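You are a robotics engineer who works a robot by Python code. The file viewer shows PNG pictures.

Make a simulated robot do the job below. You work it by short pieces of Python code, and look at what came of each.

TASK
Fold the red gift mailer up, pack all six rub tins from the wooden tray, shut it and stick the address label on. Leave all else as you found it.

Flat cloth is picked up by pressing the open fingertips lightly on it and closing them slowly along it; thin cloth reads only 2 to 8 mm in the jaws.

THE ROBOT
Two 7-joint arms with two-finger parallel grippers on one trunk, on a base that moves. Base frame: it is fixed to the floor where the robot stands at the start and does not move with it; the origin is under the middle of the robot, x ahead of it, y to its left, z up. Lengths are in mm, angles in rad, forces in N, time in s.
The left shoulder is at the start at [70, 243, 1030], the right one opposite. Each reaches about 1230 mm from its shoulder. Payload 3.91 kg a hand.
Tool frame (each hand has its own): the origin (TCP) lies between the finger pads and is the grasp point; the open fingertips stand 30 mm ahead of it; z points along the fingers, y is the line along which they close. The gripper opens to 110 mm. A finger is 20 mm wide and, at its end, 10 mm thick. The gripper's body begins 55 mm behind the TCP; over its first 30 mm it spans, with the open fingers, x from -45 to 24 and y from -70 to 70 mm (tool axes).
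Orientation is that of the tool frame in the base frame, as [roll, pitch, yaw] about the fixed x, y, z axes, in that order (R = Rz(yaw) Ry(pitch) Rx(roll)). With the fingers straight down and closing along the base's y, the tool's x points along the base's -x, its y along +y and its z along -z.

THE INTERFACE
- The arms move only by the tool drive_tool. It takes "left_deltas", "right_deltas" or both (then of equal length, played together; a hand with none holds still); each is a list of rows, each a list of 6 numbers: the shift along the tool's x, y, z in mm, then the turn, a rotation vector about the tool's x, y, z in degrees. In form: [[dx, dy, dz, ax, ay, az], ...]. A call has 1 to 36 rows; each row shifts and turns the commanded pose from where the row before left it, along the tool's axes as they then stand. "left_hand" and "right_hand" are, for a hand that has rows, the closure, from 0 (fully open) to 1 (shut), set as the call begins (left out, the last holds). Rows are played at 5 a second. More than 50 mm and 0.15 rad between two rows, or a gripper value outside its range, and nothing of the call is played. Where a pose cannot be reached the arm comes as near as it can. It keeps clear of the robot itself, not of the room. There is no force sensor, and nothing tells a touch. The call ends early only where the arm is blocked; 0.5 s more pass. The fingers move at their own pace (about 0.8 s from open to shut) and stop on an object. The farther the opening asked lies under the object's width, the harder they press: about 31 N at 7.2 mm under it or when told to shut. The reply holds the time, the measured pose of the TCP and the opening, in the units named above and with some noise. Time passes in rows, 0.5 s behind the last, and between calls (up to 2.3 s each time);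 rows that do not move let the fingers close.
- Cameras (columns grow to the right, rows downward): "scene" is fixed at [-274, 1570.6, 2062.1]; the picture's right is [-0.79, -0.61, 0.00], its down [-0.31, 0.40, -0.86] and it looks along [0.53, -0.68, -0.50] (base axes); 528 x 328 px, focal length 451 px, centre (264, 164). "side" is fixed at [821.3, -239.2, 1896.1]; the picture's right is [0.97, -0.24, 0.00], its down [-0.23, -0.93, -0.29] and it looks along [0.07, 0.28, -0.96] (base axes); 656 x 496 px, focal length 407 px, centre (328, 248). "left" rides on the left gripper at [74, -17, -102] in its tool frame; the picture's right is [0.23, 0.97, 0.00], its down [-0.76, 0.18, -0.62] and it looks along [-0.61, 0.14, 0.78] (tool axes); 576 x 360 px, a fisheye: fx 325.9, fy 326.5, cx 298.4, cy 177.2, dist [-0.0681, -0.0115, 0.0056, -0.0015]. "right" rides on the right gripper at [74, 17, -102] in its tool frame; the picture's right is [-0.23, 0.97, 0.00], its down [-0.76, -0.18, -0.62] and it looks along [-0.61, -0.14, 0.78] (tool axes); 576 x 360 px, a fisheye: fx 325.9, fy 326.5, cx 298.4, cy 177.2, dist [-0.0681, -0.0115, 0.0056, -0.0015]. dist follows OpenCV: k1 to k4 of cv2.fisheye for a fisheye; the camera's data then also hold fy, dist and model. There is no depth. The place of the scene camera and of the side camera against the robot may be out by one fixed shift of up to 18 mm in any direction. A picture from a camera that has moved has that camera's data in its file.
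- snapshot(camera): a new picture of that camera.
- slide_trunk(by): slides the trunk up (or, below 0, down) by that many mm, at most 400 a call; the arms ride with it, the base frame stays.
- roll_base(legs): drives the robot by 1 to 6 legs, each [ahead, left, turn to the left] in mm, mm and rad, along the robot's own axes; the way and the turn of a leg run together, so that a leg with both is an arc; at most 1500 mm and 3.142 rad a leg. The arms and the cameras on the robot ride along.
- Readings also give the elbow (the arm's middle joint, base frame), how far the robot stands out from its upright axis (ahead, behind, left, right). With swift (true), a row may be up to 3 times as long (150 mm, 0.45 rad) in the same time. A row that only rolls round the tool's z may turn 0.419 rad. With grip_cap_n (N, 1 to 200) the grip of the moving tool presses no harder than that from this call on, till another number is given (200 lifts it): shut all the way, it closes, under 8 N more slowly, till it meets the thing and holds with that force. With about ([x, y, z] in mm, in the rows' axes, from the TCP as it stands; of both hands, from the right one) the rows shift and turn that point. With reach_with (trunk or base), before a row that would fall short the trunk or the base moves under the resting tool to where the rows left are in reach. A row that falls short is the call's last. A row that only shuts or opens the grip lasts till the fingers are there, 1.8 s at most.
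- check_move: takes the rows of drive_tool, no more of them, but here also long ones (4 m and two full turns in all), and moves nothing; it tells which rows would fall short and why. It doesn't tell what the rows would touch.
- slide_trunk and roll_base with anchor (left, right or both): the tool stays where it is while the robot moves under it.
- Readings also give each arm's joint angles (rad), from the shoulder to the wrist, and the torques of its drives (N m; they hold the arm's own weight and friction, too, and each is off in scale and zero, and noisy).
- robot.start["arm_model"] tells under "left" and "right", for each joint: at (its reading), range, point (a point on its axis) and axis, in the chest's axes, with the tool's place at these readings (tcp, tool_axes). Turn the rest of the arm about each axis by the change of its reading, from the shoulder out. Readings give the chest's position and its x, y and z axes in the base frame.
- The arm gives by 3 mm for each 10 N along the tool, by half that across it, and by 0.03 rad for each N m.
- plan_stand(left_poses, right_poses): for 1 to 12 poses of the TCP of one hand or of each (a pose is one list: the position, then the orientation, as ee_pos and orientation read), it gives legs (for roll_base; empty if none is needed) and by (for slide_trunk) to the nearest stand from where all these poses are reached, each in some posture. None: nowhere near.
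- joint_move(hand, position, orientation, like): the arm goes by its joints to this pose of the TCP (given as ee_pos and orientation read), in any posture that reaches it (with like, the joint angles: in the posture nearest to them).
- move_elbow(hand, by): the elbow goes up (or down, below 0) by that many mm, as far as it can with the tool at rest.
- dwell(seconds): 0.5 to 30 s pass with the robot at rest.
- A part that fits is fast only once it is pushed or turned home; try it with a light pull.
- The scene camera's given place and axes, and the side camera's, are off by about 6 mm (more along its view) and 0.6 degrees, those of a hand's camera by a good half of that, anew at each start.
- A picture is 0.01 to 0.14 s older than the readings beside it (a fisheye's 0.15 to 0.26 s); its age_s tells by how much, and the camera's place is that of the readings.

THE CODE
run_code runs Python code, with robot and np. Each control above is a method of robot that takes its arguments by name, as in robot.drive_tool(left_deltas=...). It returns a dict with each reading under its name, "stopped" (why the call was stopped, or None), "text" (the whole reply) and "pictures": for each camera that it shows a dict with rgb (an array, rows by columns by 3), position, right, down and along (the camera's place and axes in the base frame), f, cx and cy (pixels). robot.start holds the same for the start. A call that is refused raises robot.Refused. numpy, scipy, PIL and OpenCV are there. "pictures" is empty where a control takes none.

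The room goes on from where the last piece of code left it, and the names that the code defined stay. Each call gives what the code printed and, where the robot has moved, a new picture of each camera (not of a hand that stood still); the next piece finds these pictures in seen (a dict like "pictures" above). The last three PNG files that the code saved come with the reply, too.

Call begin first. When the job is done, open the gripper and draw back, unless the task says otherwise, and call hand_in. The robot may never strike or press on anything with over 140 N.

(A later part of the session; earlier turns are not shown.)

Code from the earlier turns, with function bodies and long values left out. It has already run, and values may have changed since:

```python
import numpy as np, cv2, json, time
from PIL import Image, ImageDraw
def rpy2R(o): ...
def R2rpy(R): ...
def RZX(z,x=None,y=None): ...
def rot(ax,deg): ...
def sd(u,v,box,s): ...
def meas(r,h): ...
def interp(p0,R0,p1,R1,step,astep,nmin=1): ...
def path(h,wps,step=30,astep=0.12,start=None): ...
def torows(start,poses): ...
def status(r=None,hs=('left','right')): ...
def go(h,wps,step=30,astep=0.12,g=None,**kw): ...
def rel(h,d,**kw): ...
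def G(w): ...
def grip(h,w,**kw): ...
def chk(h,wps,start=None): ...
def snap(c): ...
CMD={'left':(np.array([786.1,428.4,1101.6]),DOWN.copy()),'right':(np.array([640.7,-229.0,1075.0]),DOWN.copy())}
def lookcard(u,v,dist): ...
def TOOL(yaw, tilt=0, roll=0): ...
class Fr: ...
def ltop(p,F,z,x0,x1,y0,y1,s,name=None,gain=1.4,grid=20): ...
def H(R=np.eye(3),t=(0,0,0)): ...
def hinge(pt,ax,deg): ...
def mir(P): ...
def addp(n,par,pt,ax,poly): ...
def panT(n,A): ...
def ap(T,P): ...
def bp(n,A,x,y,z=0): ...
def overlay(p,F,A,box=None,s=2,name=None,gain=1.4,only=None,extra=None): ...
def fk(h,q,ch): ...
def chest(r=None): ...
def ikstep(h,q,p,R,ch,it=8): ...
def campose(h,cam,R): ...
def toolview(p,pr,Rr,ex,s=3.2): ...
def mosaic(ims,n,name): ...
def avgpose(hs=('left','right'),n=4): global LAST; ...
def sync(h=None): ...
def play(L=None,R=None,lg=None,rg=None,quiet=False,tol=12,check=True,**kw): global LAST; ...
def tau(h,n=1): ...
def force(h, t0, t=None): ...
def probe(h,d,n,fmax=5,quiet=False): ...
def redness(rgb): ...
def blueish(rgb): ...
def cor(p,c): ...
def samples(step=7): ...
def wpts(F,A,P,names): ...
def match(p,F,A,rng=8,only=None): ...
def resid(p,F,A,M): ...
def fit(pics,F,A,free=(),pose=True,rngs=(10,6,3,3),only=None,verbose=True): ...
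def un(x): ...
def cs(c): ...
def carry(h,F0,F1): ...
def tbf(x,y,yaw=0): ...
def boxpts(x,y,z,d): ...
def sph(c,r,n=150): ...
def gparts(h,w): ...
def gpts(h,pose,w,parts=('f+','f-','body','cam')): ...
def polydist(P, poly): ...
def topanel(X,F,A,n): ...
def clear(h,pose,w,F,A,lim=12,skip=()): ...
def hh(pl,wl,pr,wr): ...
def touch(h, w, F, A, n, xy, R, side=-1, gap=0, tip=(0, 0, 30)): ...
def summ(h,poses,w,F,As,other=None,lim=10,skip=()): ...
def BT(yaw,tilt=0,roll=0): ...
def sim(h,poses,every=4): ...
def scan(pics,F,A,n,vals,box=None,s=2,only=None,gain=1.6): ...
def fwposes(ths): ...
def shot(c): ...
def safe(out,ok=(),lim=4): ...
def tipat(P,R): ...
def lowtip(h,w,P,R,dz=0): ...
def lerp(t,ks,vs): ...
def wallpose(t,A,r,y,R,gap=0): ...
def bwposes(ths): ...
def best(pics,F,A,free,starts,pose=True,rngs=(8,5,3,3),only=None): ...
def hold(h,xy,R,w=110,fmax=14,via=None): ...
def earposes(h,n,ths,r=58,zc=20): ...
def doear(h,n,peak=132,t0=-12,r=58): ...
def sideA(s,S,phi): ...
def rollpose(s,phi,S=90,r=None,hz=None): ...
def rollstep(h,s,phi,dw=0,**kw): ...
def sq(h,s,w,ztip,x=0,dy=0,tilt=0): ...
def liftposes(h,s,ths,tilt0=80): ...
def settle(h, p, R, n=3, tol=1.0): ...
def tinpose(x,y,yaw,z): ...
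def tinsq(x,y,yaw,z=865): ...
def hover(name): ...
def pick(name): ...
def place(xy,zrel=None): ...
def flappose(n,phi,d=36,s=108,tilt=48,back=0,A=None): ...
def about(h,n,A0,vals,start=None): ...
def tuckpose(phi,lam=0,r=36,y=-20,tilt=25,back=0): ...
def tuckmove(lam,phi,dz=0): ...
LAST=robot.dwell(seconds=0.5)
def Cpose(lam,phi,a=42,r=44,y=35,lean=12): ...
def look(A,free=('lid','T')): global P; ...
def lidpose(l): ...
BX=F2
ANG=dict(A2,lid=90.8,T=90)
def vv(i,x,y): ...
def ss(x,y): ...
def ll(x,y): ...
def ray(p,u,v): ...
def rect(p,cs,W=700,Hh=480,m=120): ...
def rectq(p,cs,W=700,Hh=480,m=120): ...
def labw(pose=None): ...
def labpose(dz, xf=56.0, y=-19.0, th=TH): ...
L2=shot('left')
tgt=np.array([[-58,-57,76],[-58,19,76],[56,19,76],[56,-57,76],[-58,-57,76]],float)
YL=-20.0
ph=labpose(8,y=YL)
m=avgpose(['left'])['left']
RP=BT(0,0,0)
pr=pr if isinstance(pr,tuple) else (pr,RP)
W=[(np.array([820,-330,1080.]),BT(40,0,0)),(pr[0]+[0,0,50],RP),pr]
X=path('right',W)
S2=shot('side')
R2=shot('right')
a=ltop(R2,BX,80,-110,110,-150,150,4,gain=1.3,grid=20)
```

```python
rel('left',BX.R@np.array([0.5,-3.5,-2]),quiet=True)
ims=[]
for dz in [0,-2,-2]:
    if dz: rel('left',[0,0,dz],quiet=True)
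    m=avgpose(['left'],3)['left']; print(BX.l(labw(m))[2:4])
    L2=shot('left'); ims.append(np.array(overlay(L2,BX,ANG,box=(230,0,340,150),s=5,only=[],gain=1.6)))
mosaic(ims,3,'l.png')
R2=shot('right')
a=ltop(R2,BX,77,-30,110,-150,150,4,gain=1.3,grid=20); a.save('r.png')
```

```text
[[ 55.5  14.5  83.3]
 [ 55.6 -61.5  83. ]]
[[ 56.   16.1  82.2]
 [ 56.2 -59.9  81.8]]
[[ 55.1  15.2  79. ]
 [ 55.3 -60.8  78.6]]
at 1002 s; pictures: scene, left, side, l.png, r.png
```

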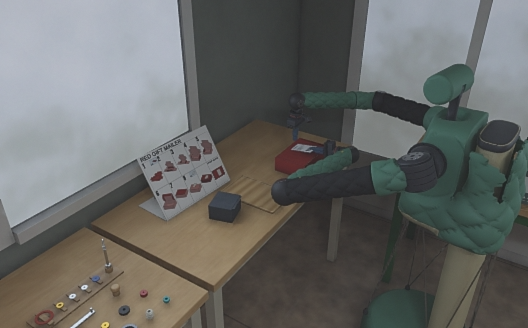

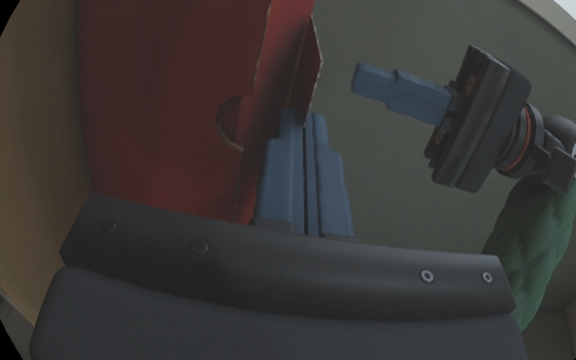

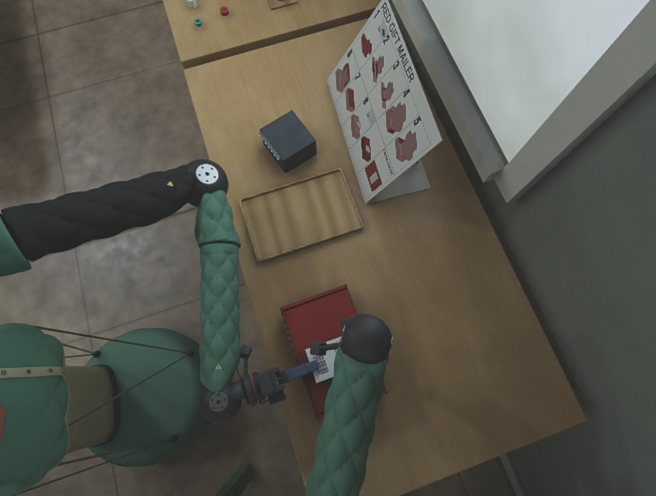

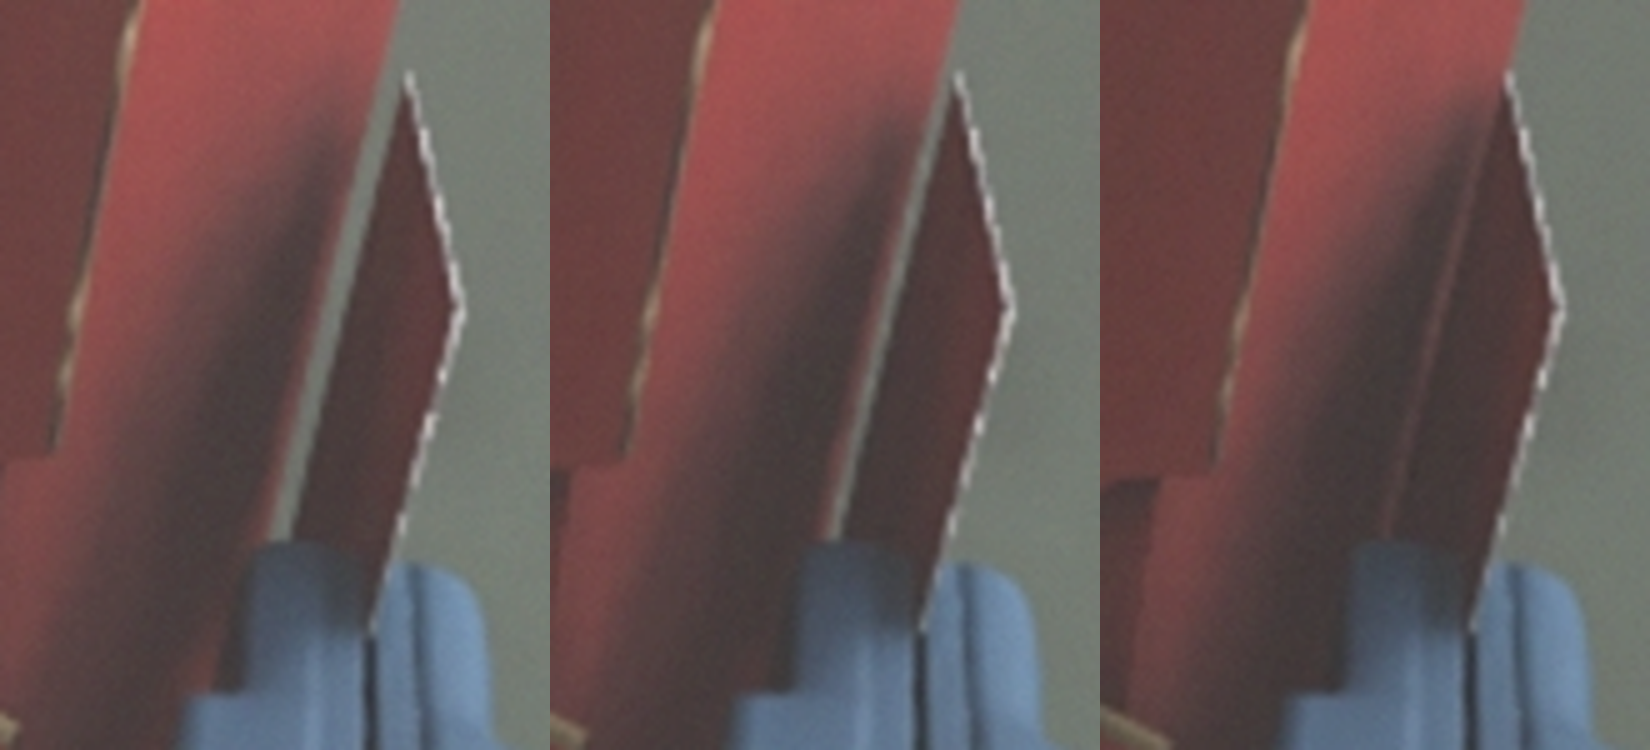

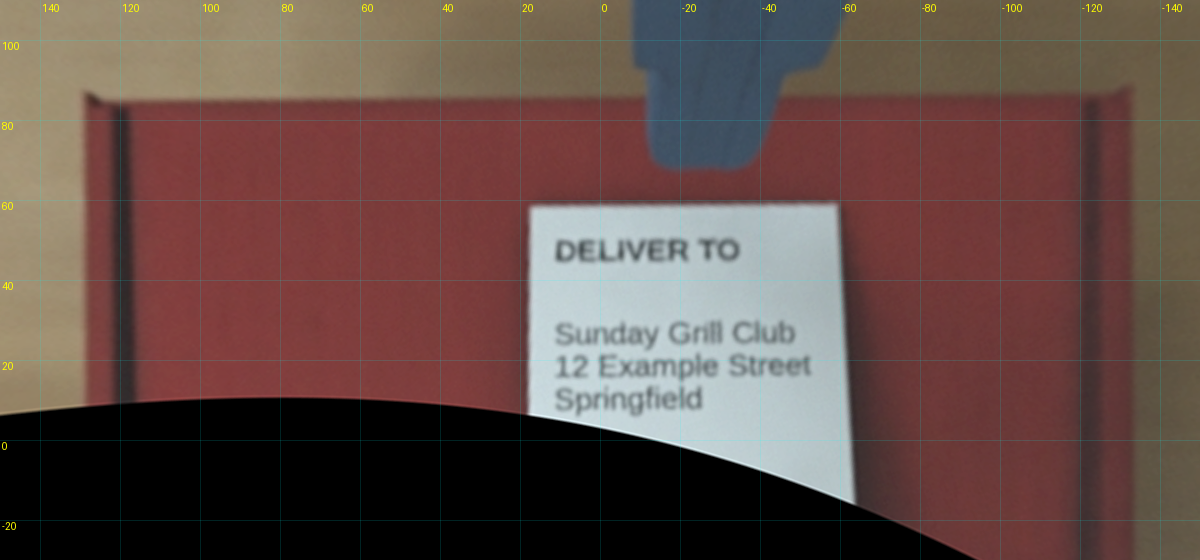

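```python
rel('left',[0,0,-1.8],quiet=True)
m=avgpose(['left'],3)['left']; print(BX.l(labw(m))[2:4])
pr=tipat(BX.w([55,-21,76+9]),RP); pr=pr if isinstance(pr,tuple) else (pr,RP)
go('right',[pr],step=8); print(settle('right',*pr))
t0=tau('right',3)
for i in range(8):
    rel('right',[0,0,-1.5],quiet=True); f=force('right',t0); pm=meas(LAST,'right')
    print(BX.l(CMD['right'][0])[2]-30,BX.l(pm[0]+pm[1][:,2]*30),f)
    if f[2]>4 and i>2: break
L2=shot('left'); overlay(L2,BX,ANG,box=(200,0,400,170),s=5,only=[],gain=1.6,name='l.png');
```

```text
[[ 54.2  14.7  78.4]
 [ 54.4 -61.3  78. ]]
right p [ 896.9 -212.3  958. ] err [1.6 0.5 0.4] aerr [-0.1 -0.3 -0. ] w 0.0 z [0.01, -0.0, -1.0] q [1.38, 0.53, -1.36, 1.64, 1.4, -1.69, 0.99] elb [621.0, -635.0, 1101.0]
[ 0.1 -0.3  0.6]
83.5 [ 55.6 -22.4  83.9] [-0.2 -0.1 -0.5]
82.0 [ 57.  -21.5  81.5] [0.  0.  0.2]
80.5 [ 56.1 -22.8  80.2] [ 0.   0.4 -0.7]
79.0 [ 55.  -21.8  79. ] [-0.3 -0.1 -0.1]
77.5 [ 56.9 -21.6  78.3] [-1.2 -0.3  3. ]
76.0 [ 56.7 -21.7  78. ] [ 1.2 -0.7  6.1]
at 1012 s; pictures: scene, right, side, l.png
```

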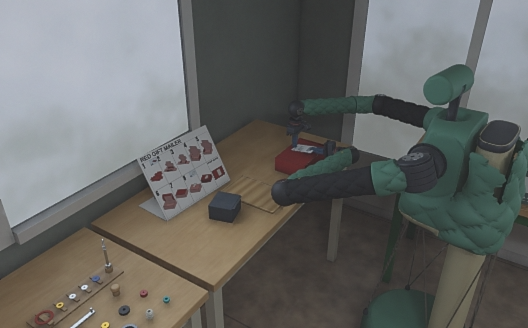

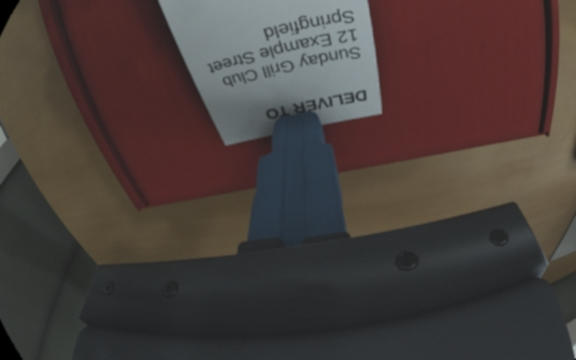

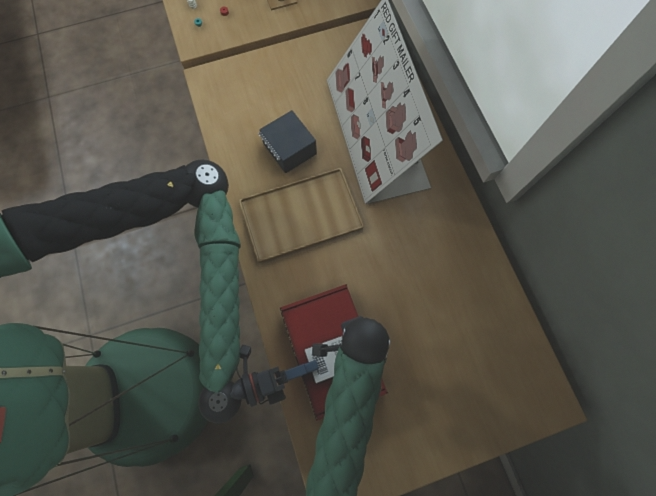

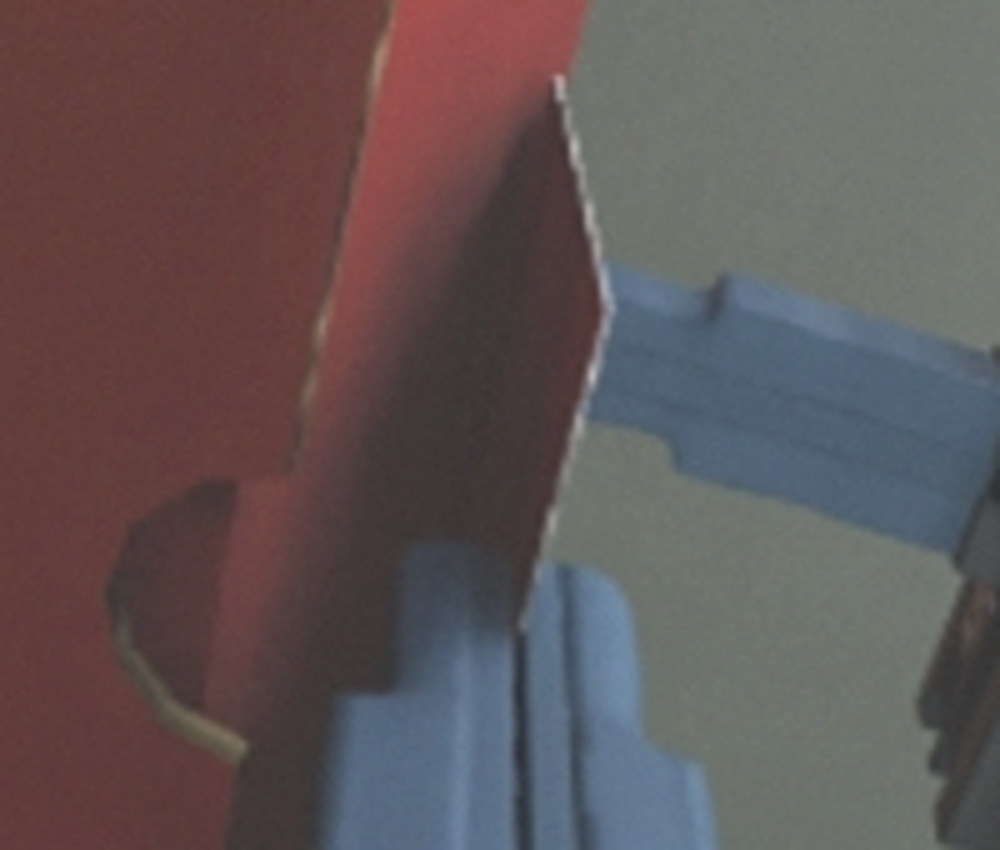

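```python
go('left',[(CMD['left'][0]+[0,0,0.5],None)],g=G(6),quiet=True)
grip('left',6)
ims=[]
for d in [-9,-9,-12]:
    rel('left',BX.R@np.array([d,0,0.]),step=3,quiet=True); robot.dwell(seconds=0.5)
    L2=shot('left'); ims.append(np.array(overlay(L2,BX,ANG,box=(220,0,360,150),s=4,only=[],gain=1.6)))
print(force('right',t0,tau('right',2)))
mosaic(ims,3,'l.png')
R2=shot('right')
a=ltop(R2,BX,76,-30,110,-150,150,4,gain=1.3,grid=20); a.save('r.png')
```

```text
left p [ 770.7 -228.   937.3] err [ 0.2 -1.4  1.2] aerr [ 0.1 -0.1  0.1] w 6.3 z [0.98, 0.11, -0.14] q [1.19, 0.37, -1.65, 2.09, -0.28, -1.84, 0.04] elb [620.0, 252.0, 990.0]
[ 0.1 -0.1  3.3]
at 1021 s; pictures: scene, left, side, l.png, r.png
```

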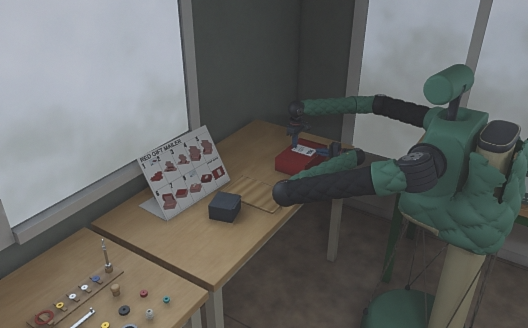

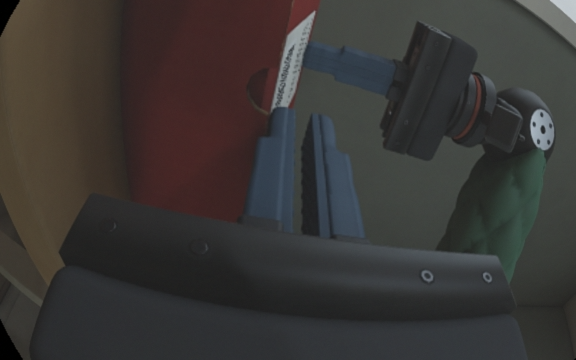

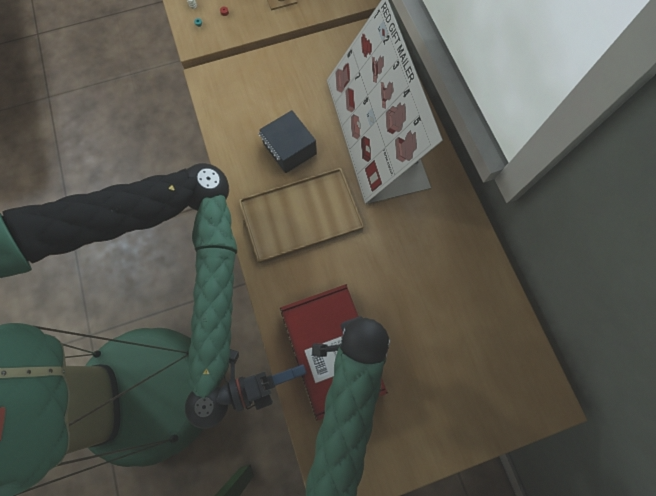

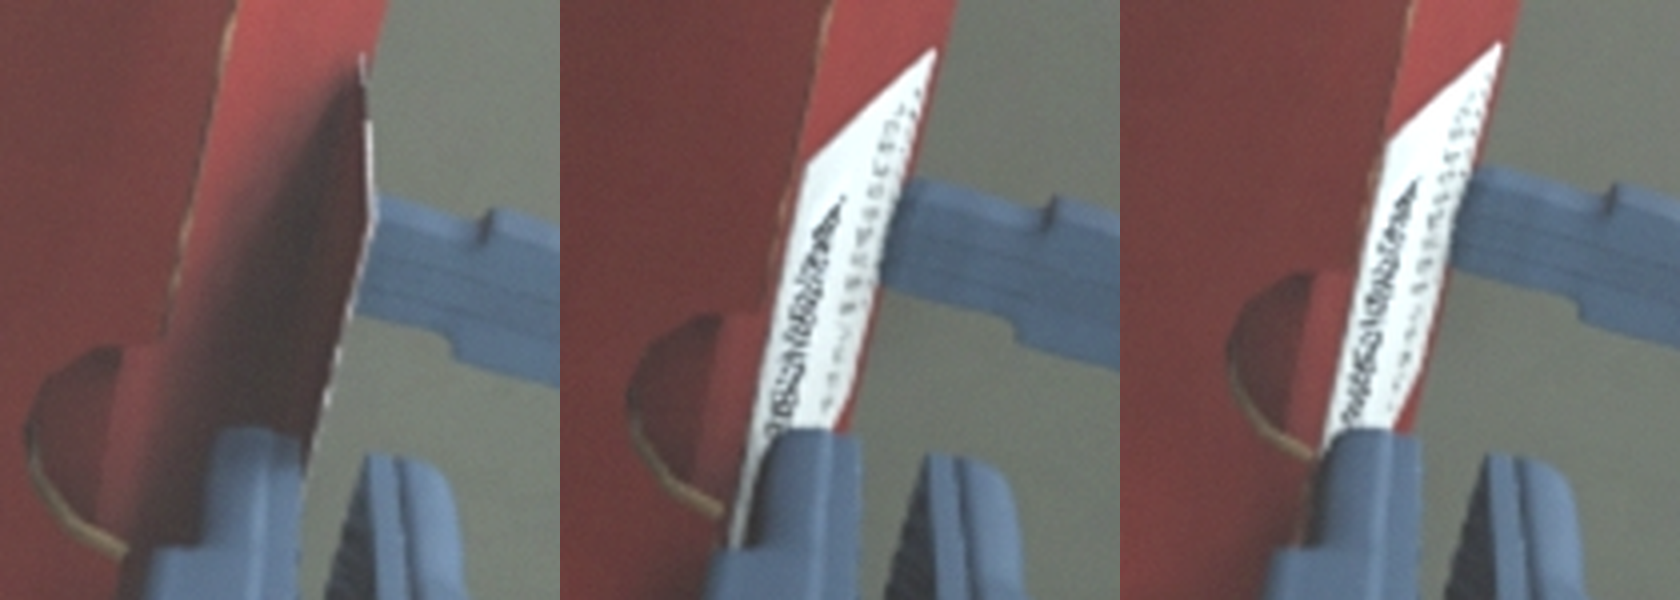

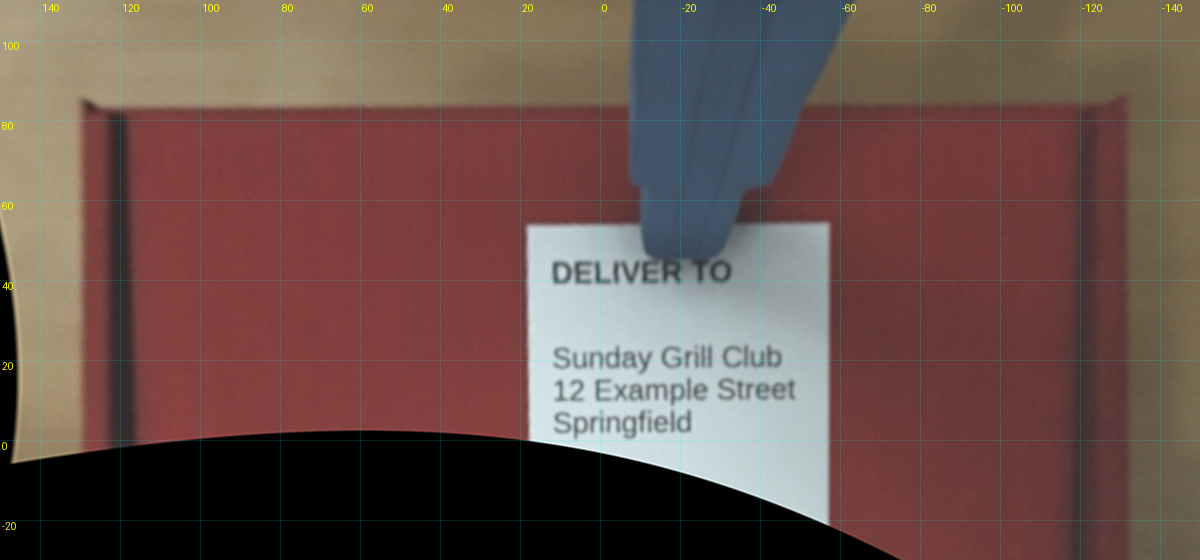

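```python
rel('left',[0,0,25],step=10,quiet=True)
go('left',[(np.array([725,-60,1010.]),TOOL(-12,75,90))],step=20)
def pressat(x,y,F=10,hold=1.5):
    ps=tipat(BX.w([x,y,76+7]),RP); ps=ps if isinstance(ps,tuple) else (ps,RP)
    go('right',[ps],step=15,quiet=True)
    t0=tau('right',2)
    rel('right',[0,0,-7],step=3,quiet=True)
    for i in range(7):
        rel('right',[0,0,-1.3],quiet=True); f=force('right',t0)
        if f[2]>F-1.5: break
    f=force('right',t0,tau('right',int(hold/0.5))); pm=meas(LAST,'right')
    print((x,y),'cmd z',round(BX.l(CMD['right'][0])[2]-30,1),'tip',BX.l(pm[0]+pm[1][:,2]*30),'F',f)
    p=CMD['right'][0].copy(); p[2]=ps[0][2]; go('right',[(p,None)],step=4,quiet=True)
rel('right',[0,0,8],step=3,quiet=True)
for xy in [(-1,-20),(40,-20),(-42,-20)]: pressat(*xy)
```

```text
left p [ 723.3  -59.5 1012. ] err [-1.7  0.5  2. ] aerr [-0.2 -0.2  0.3] w 6.2 z [0.95, -0.2, -0.26] q [1.28, 0.86, -1.58, 2.44, -0.04, -1.39, -0.04] elb [505.0, 477.0, 1076.0]
(-1, -20) cmd z 72.1 tip [ -0.1 -21.9  76.8] F [-1.7 -1.1  7.7]
(40, -20) cmd z 70.8 tip [ 41.2 -20.8  75.9] F [1.1 0.3 9.5]
(-42, -20) cmd z 70.8 tip [-41.2 -21.4  75.5] F [-1.9 -0.6  7.7]
at 1047 s; pictures: scene, right, left, side
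```

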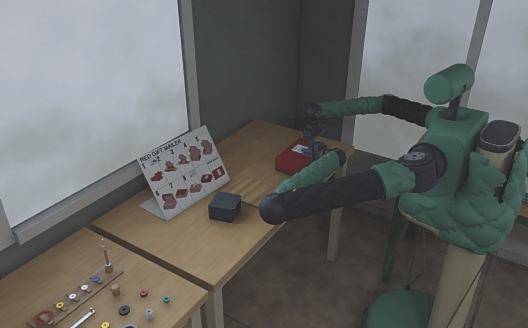

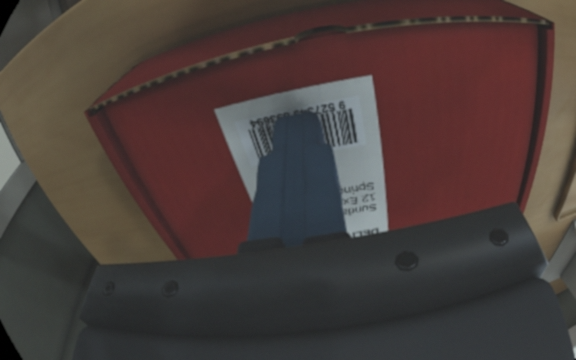

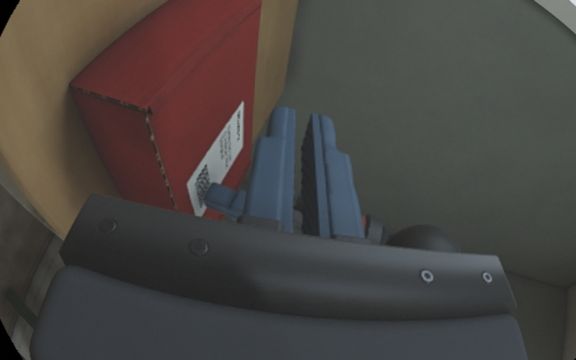

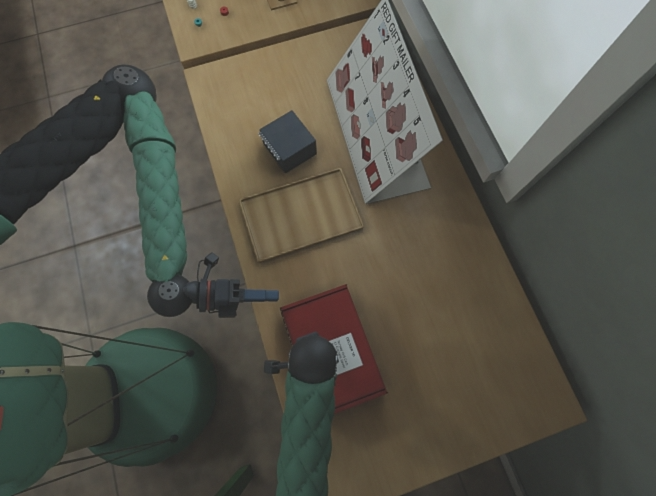

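```python
for xy in [(-46,5),(-1,5),(42,5),(42,-44),(-1,-44),(-46,-44)]: pressat(*xy,F=11,hold=1)
pressat(-1,-20,F=14,hold=2.5)
R2=shot('right')
a=ltop(R2,BX,76,-110,110,-150,150,4,gain=1.3,grid=20); a.save('r.png')
```

```text
(-46, 5) cmd z 70.8 tip [-46.1   4.6  73.9] F [-2.1 -1.   9.7]
(-1, 5) cmd z 70.8 tip [ 0.4  3.8 75.3] F [-3.8  0.3  9.9]
(42, 5) cmd z 72.1 tip [42.7  4.1 76.2] F [0.8 0.5 9.8]
(42, -44) cmd z 72.1 tip [ 42.3 -45.5  76.6] F [-2.7 -0.7 10. ]
(-1, -44) cmd z 70.8 tip [ -0.6 -45.5  75.9] F [0.9 1.8 9.8]
(-46, -44) cmd z 70.8 tip [-45.4 -44.2  74. ] F [-1.5 -0.1 10.3]
(-1, -20) cmd z 69.5 tip [ -0.4 -22.4  74.7] F [-2.7 -2.  14. ]
at 1095 s; pictures: scene, right, side, r.png
```

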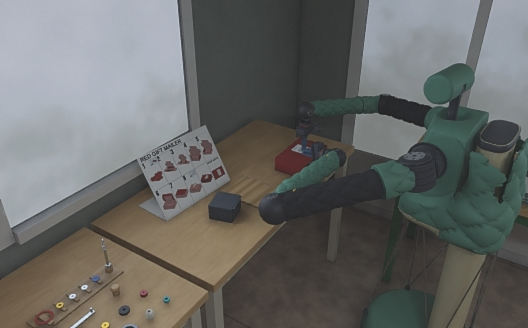

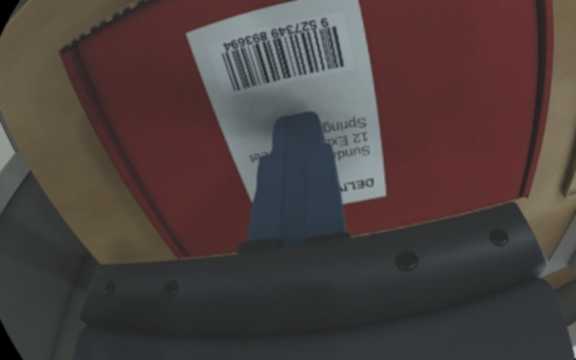

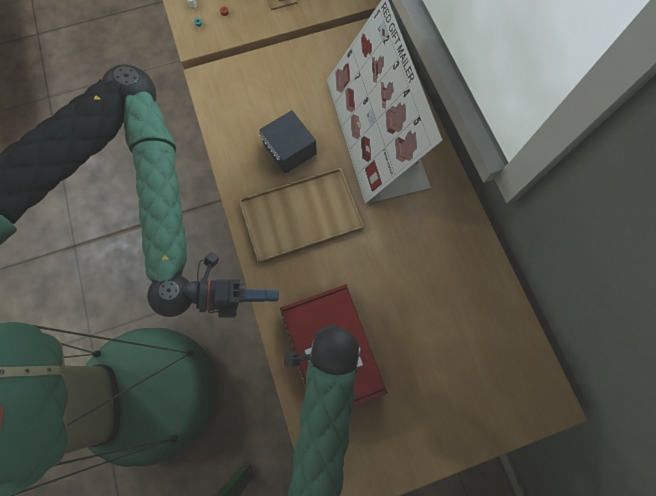

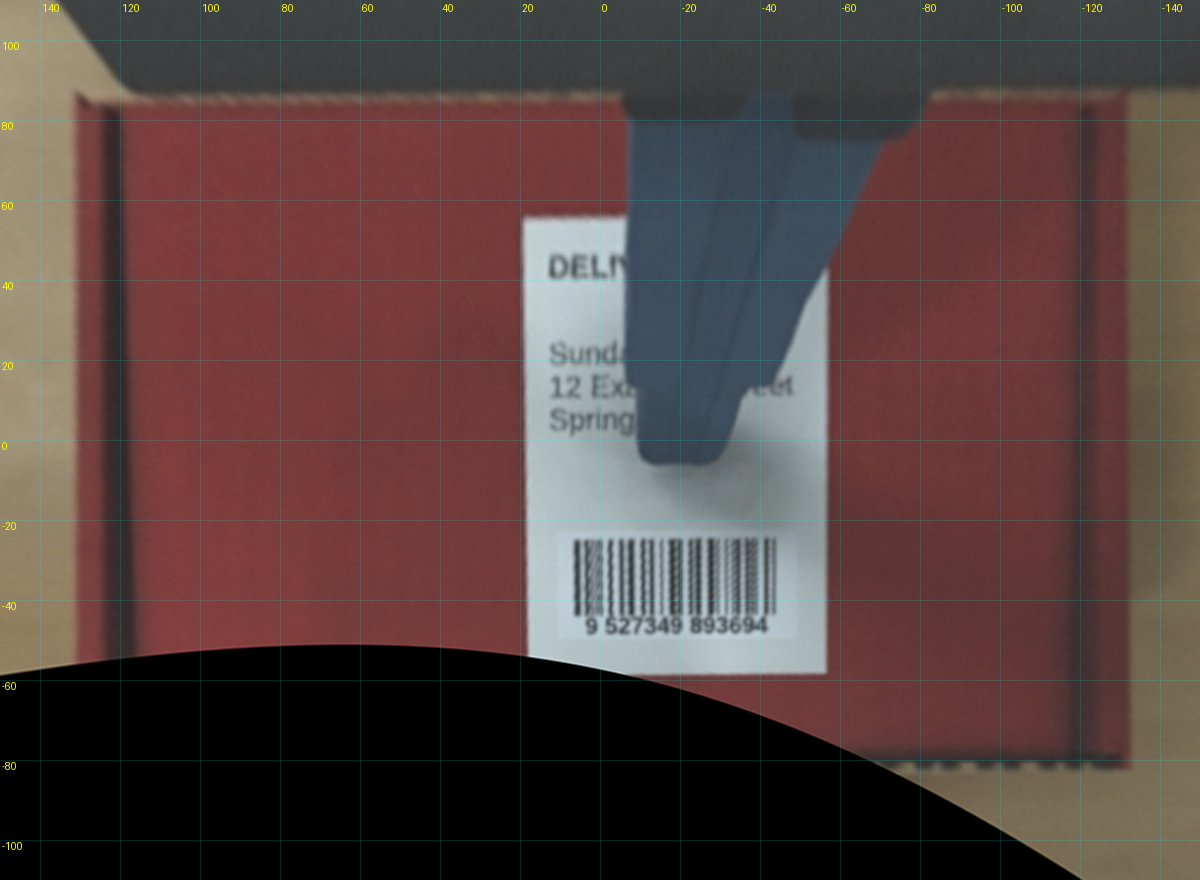

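```python
p0=CMD['right'][0].copy()
t0=tau('right',3)
rel('right',[0,0,-7.3],step=3,quiet=True); print(force('right',t0,tau('right',2)))
for i in range(3):
    rel('right',BX.R@np.array([0,-2.5,0]),quiet=True); print(BX.l(meas(LAST,'right')[0]),force('right',t0,tau('right',2)))
rel('right',[0,0,7.3],step=3,quiet=True); go('right',[(p0,None)],step=4,quiet=True); robot.dwell(seconds=0.5)
R3=shot('right')
a=ltop(R3,BX,76,-110,110,-150,150,4,gain=1.3,grid=20); a.save('r.png')
```

```text
[-0.1 -0.1 -0.5]
[ -0.7 -23.6 106. ] [0.1 0.1 0.4]
[  0.5 -25.3 106.6] [-0.2 -0.3 -0.2]
[ -0.7 -28.3 107. ] [ 0.2  0.2 -0.3]
at 1106 s; pictures: scene, side, r.png
```

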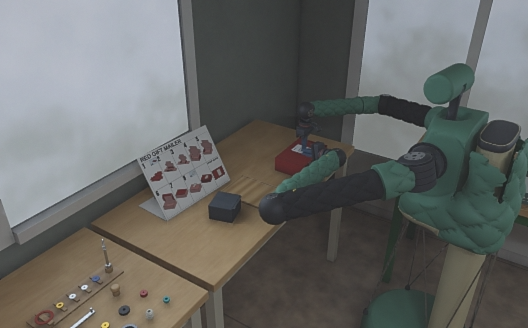

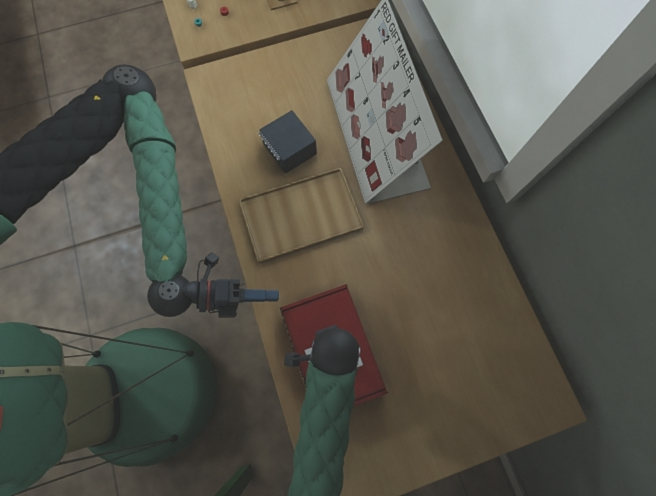

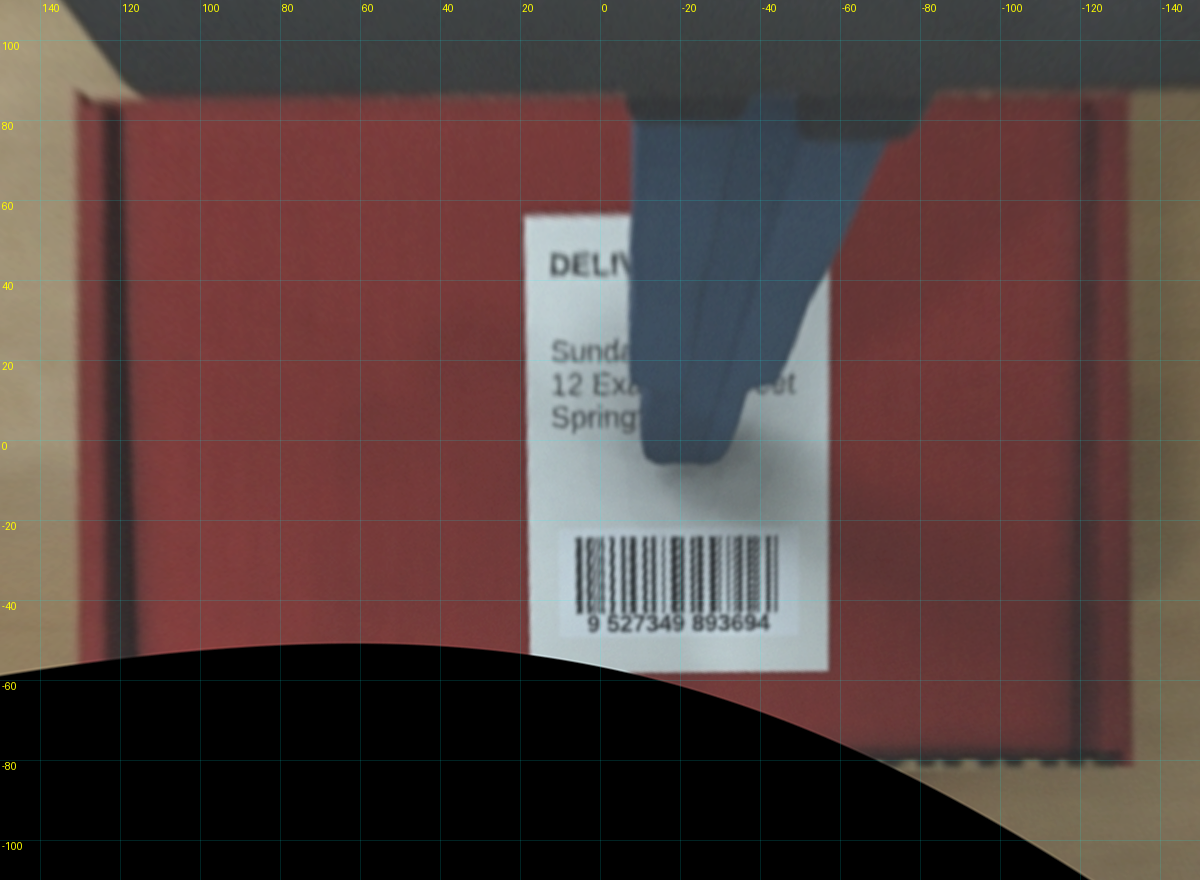

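```python
t0=tau('right',3)
rel('right',[0,0,-7.3],step=3,quiet=True); tot=7.3
for i in range(4):
    rel('right',[0,0,-0.7],quiet=True); tot+=0.7; f=force('right',t0,tau('right',2)); print(f)
    if f[2]>2: break
for i in range(3):
    rel('right',BX.R@np.array([0,-2.5,0]),quiet=True); print(BX.l(meas(LAST,'right')[0]),force('right',t0,tau('right',2)))
rel('right',[0,0,tot],step=3,quiet=True); go('right',[(p0,None)],step=4,quiet=True); robot.dwell(seconds=0.5)
R3=shot('right')
a=ltop(R3,BX,76,-110,110,-150,150,4,gain=1.3,grid=20); a.save('r.png')
```

```text
[1.  0.9 1.6]
[ 0.9 -1.5  3.9]
[ -0.1 -20.1 105.4] [-1.6  3.7  6.1]
[ -0.3 -25.1 105.2] [-0.4  2.2  3.5]
[ -0.1 -27.6 105.8] [-0.3  2.5  4.3]
at 1118 s; pictures: scene, side, r.png
```

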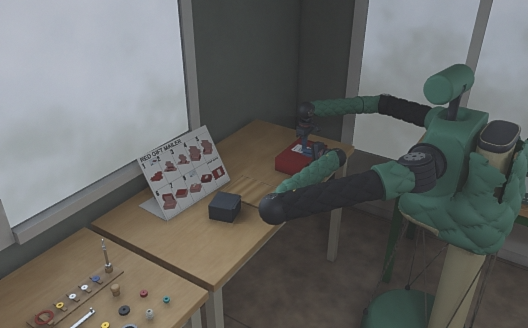

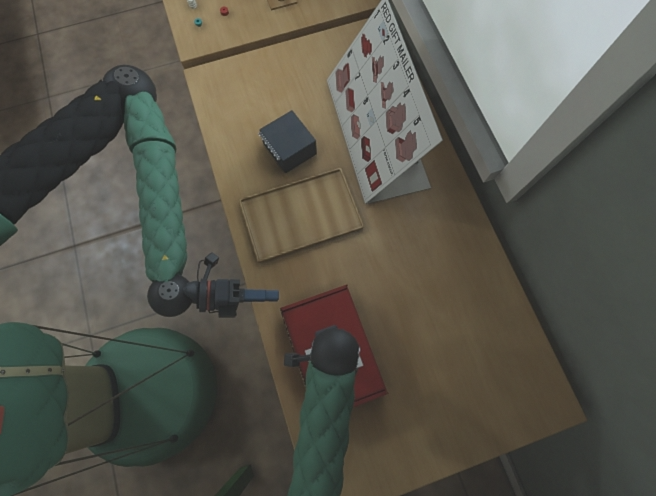

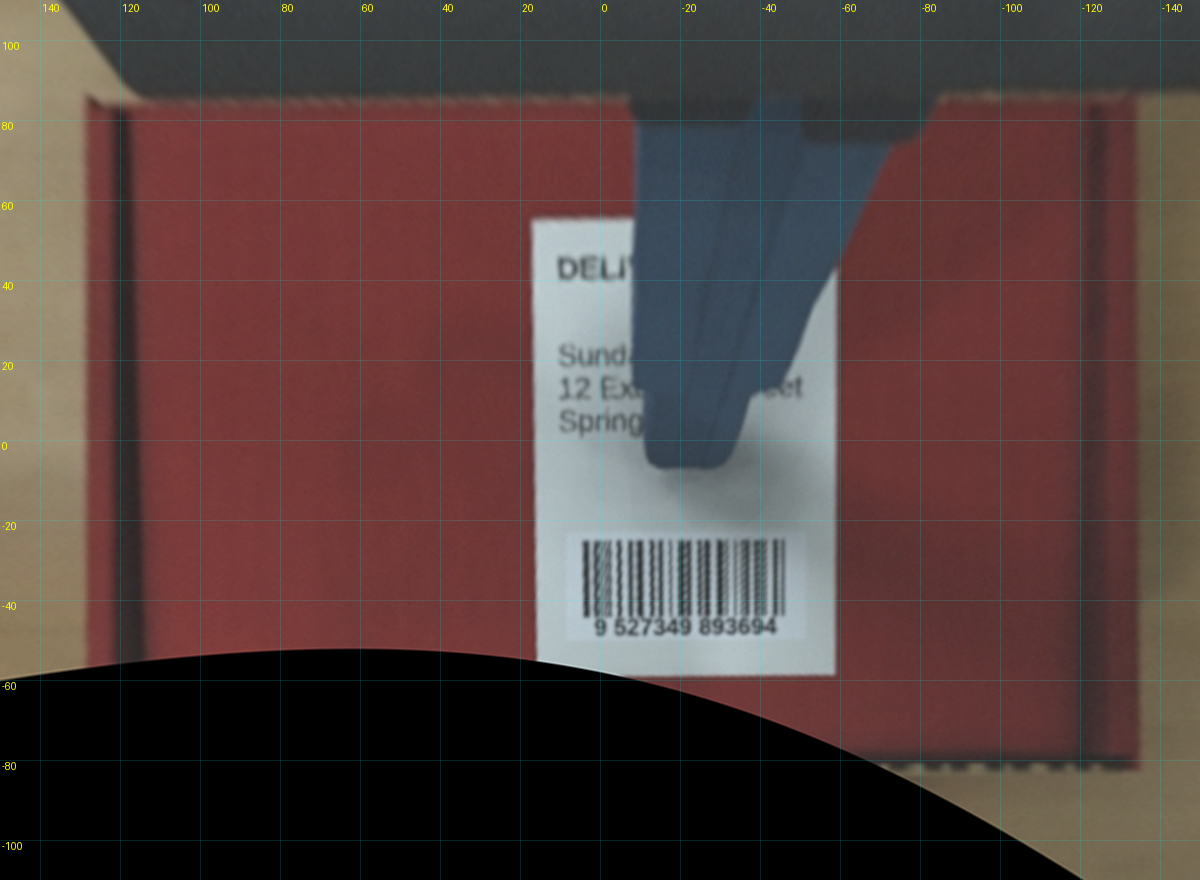

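```python
rel('right',[0,0,60],step=15,quiet=True)
go('right',[(np.array([760,-300,1090.]),None),(np.array([690,-430,1100.]),None)],g=0,step=25)
go('left',[(np.array([700,100,1080.]),TOOL(-12,60,90)),(np.array([660,230,1100.]),TOOL(-12,45,90))],g=0,step=25)
robot.dwell(seconds=20)
S2=shot('side'); C2=shot('scene'); R3=shot('right')
F2,A2=fit([S2,R3],BX,ANG,free=())
ltop(S2,F2,76,-110,110,-150,150,4,gain=1.5,grid=20).save('t.png')
s0=robot.start['pictures']
mosaic([s0['side']['rgb'],S2['rgb']],2,'a.png')
mosaic([np.array(Image.fromarray(x).resize((1056,656),Image.LANCZOS)) for x in [s0['scene']['rgb'],C2['rgb']]],1,'b.png')
```

```text
right p [ 690.4 -429.6 1100.2] err [0.4 0.4 0.2] aerr [-0.3 -0.3 -0. ] w 110.1 z [0.01, -0.01, -1.0] q [1.51, 1.06, -1.26, 2.18, 1.68, -1.8, 1.02] elb [436.0, -850.0, 1177.0]
left p [ 656.7  228.4 1101.6] err [-3.3 -1.6  1.6] aerr [ 0.  -0.4 -0.1] w 110.1 z [0.7, -0.15, -0.7] q [1.52, 1.55, -1.4, 2.48, 1.1, -1.07, -0.73] elb [188.0, 626.0, 1193.0]
fit [ 839.  -201.     5.6] {} n [455, 218] med 0.58
at 1147 s; pictures: scene, right, left, side, t.png, a.png, b.png
```

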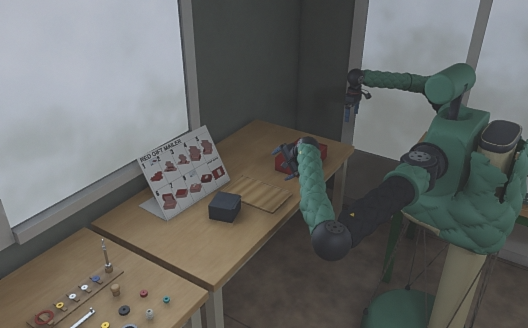

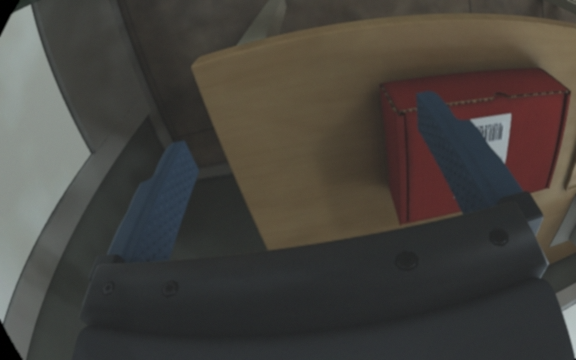

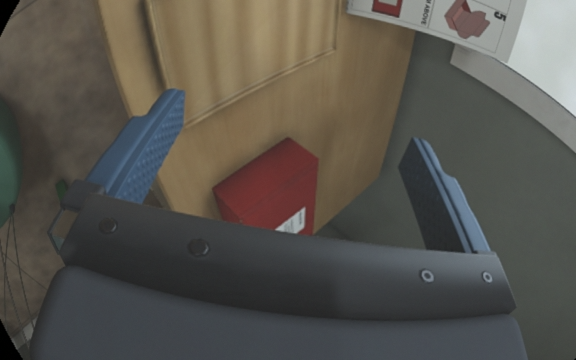

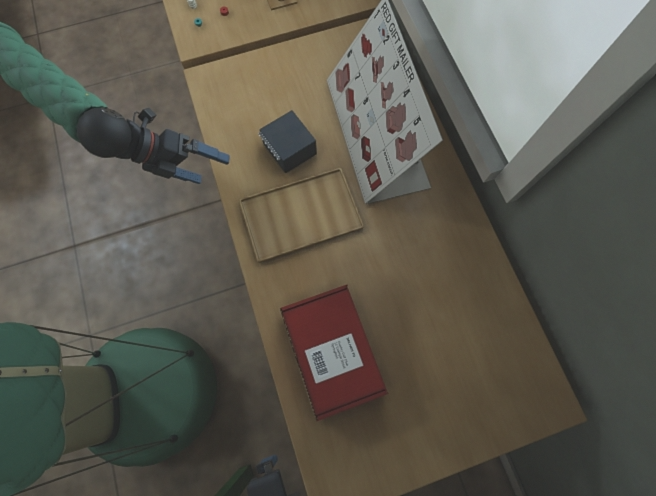

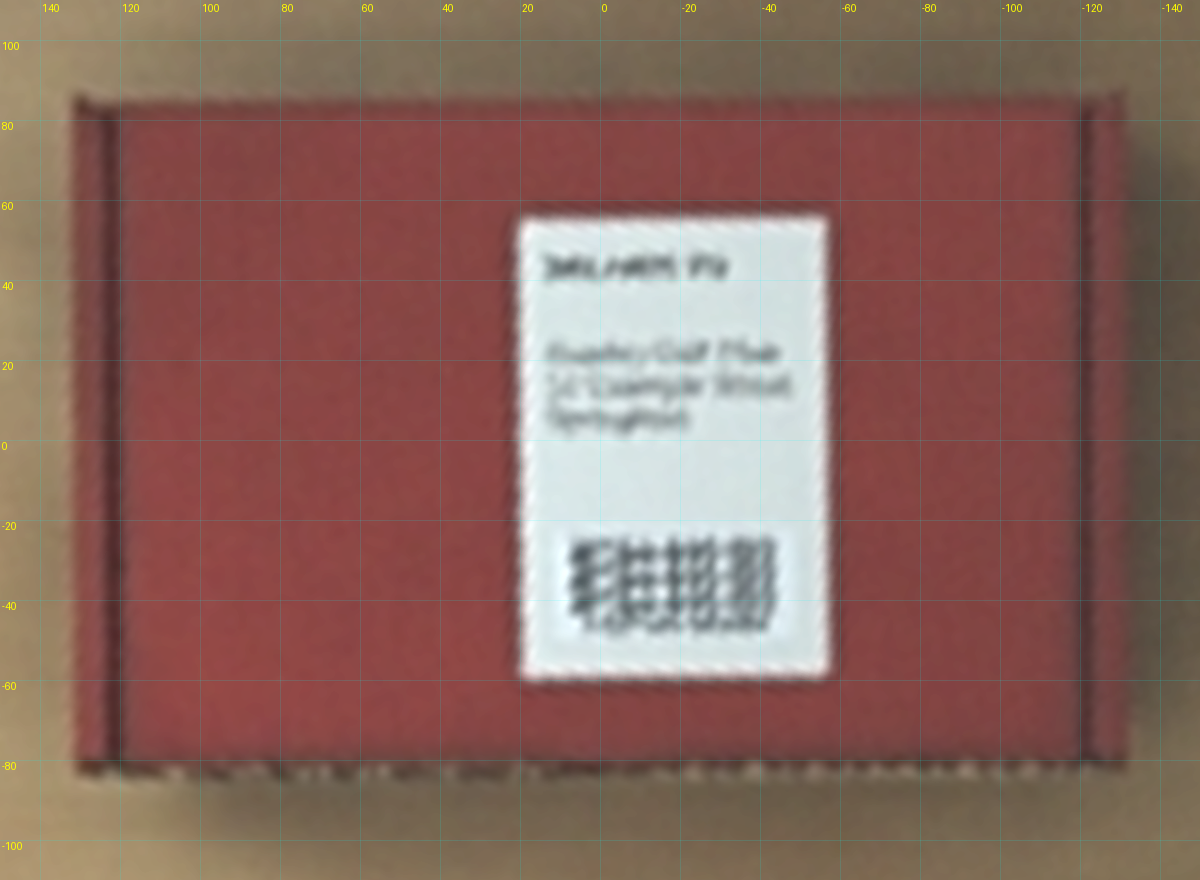

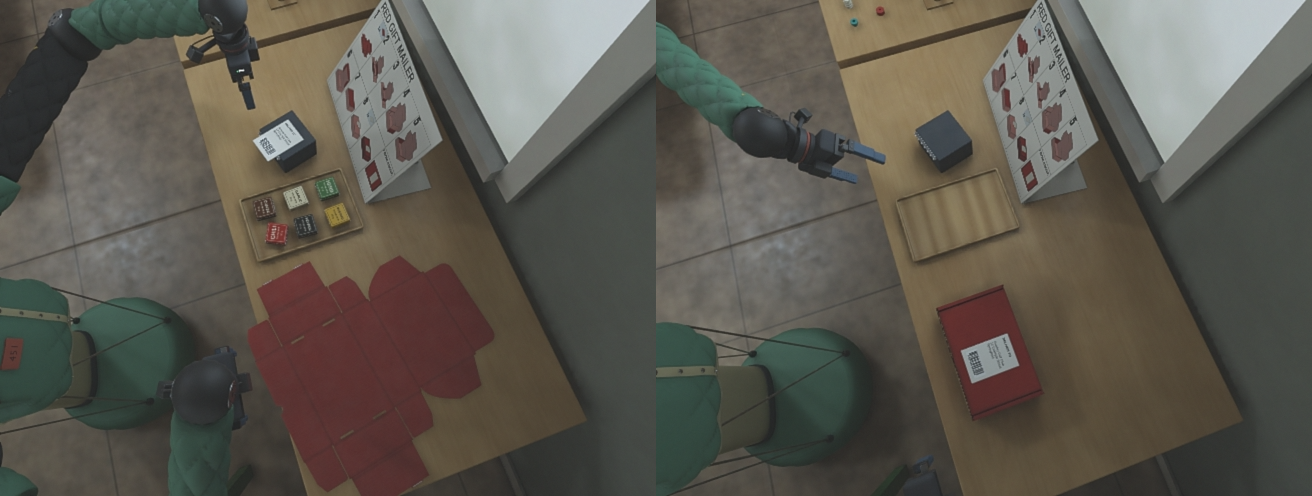

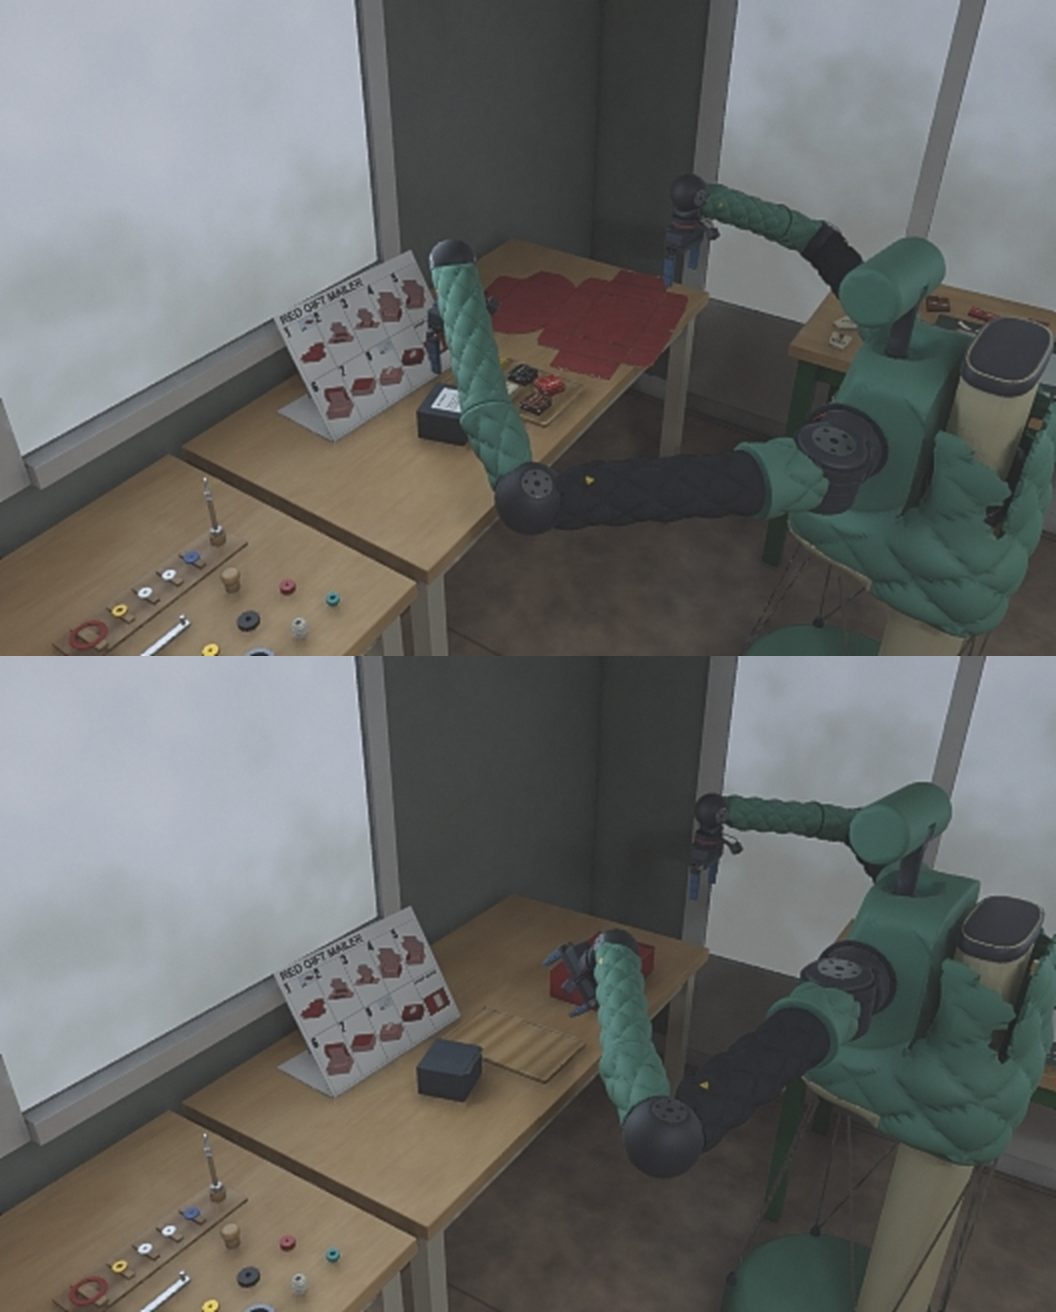

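Request:
hand_in()

```text
Handed in.
```

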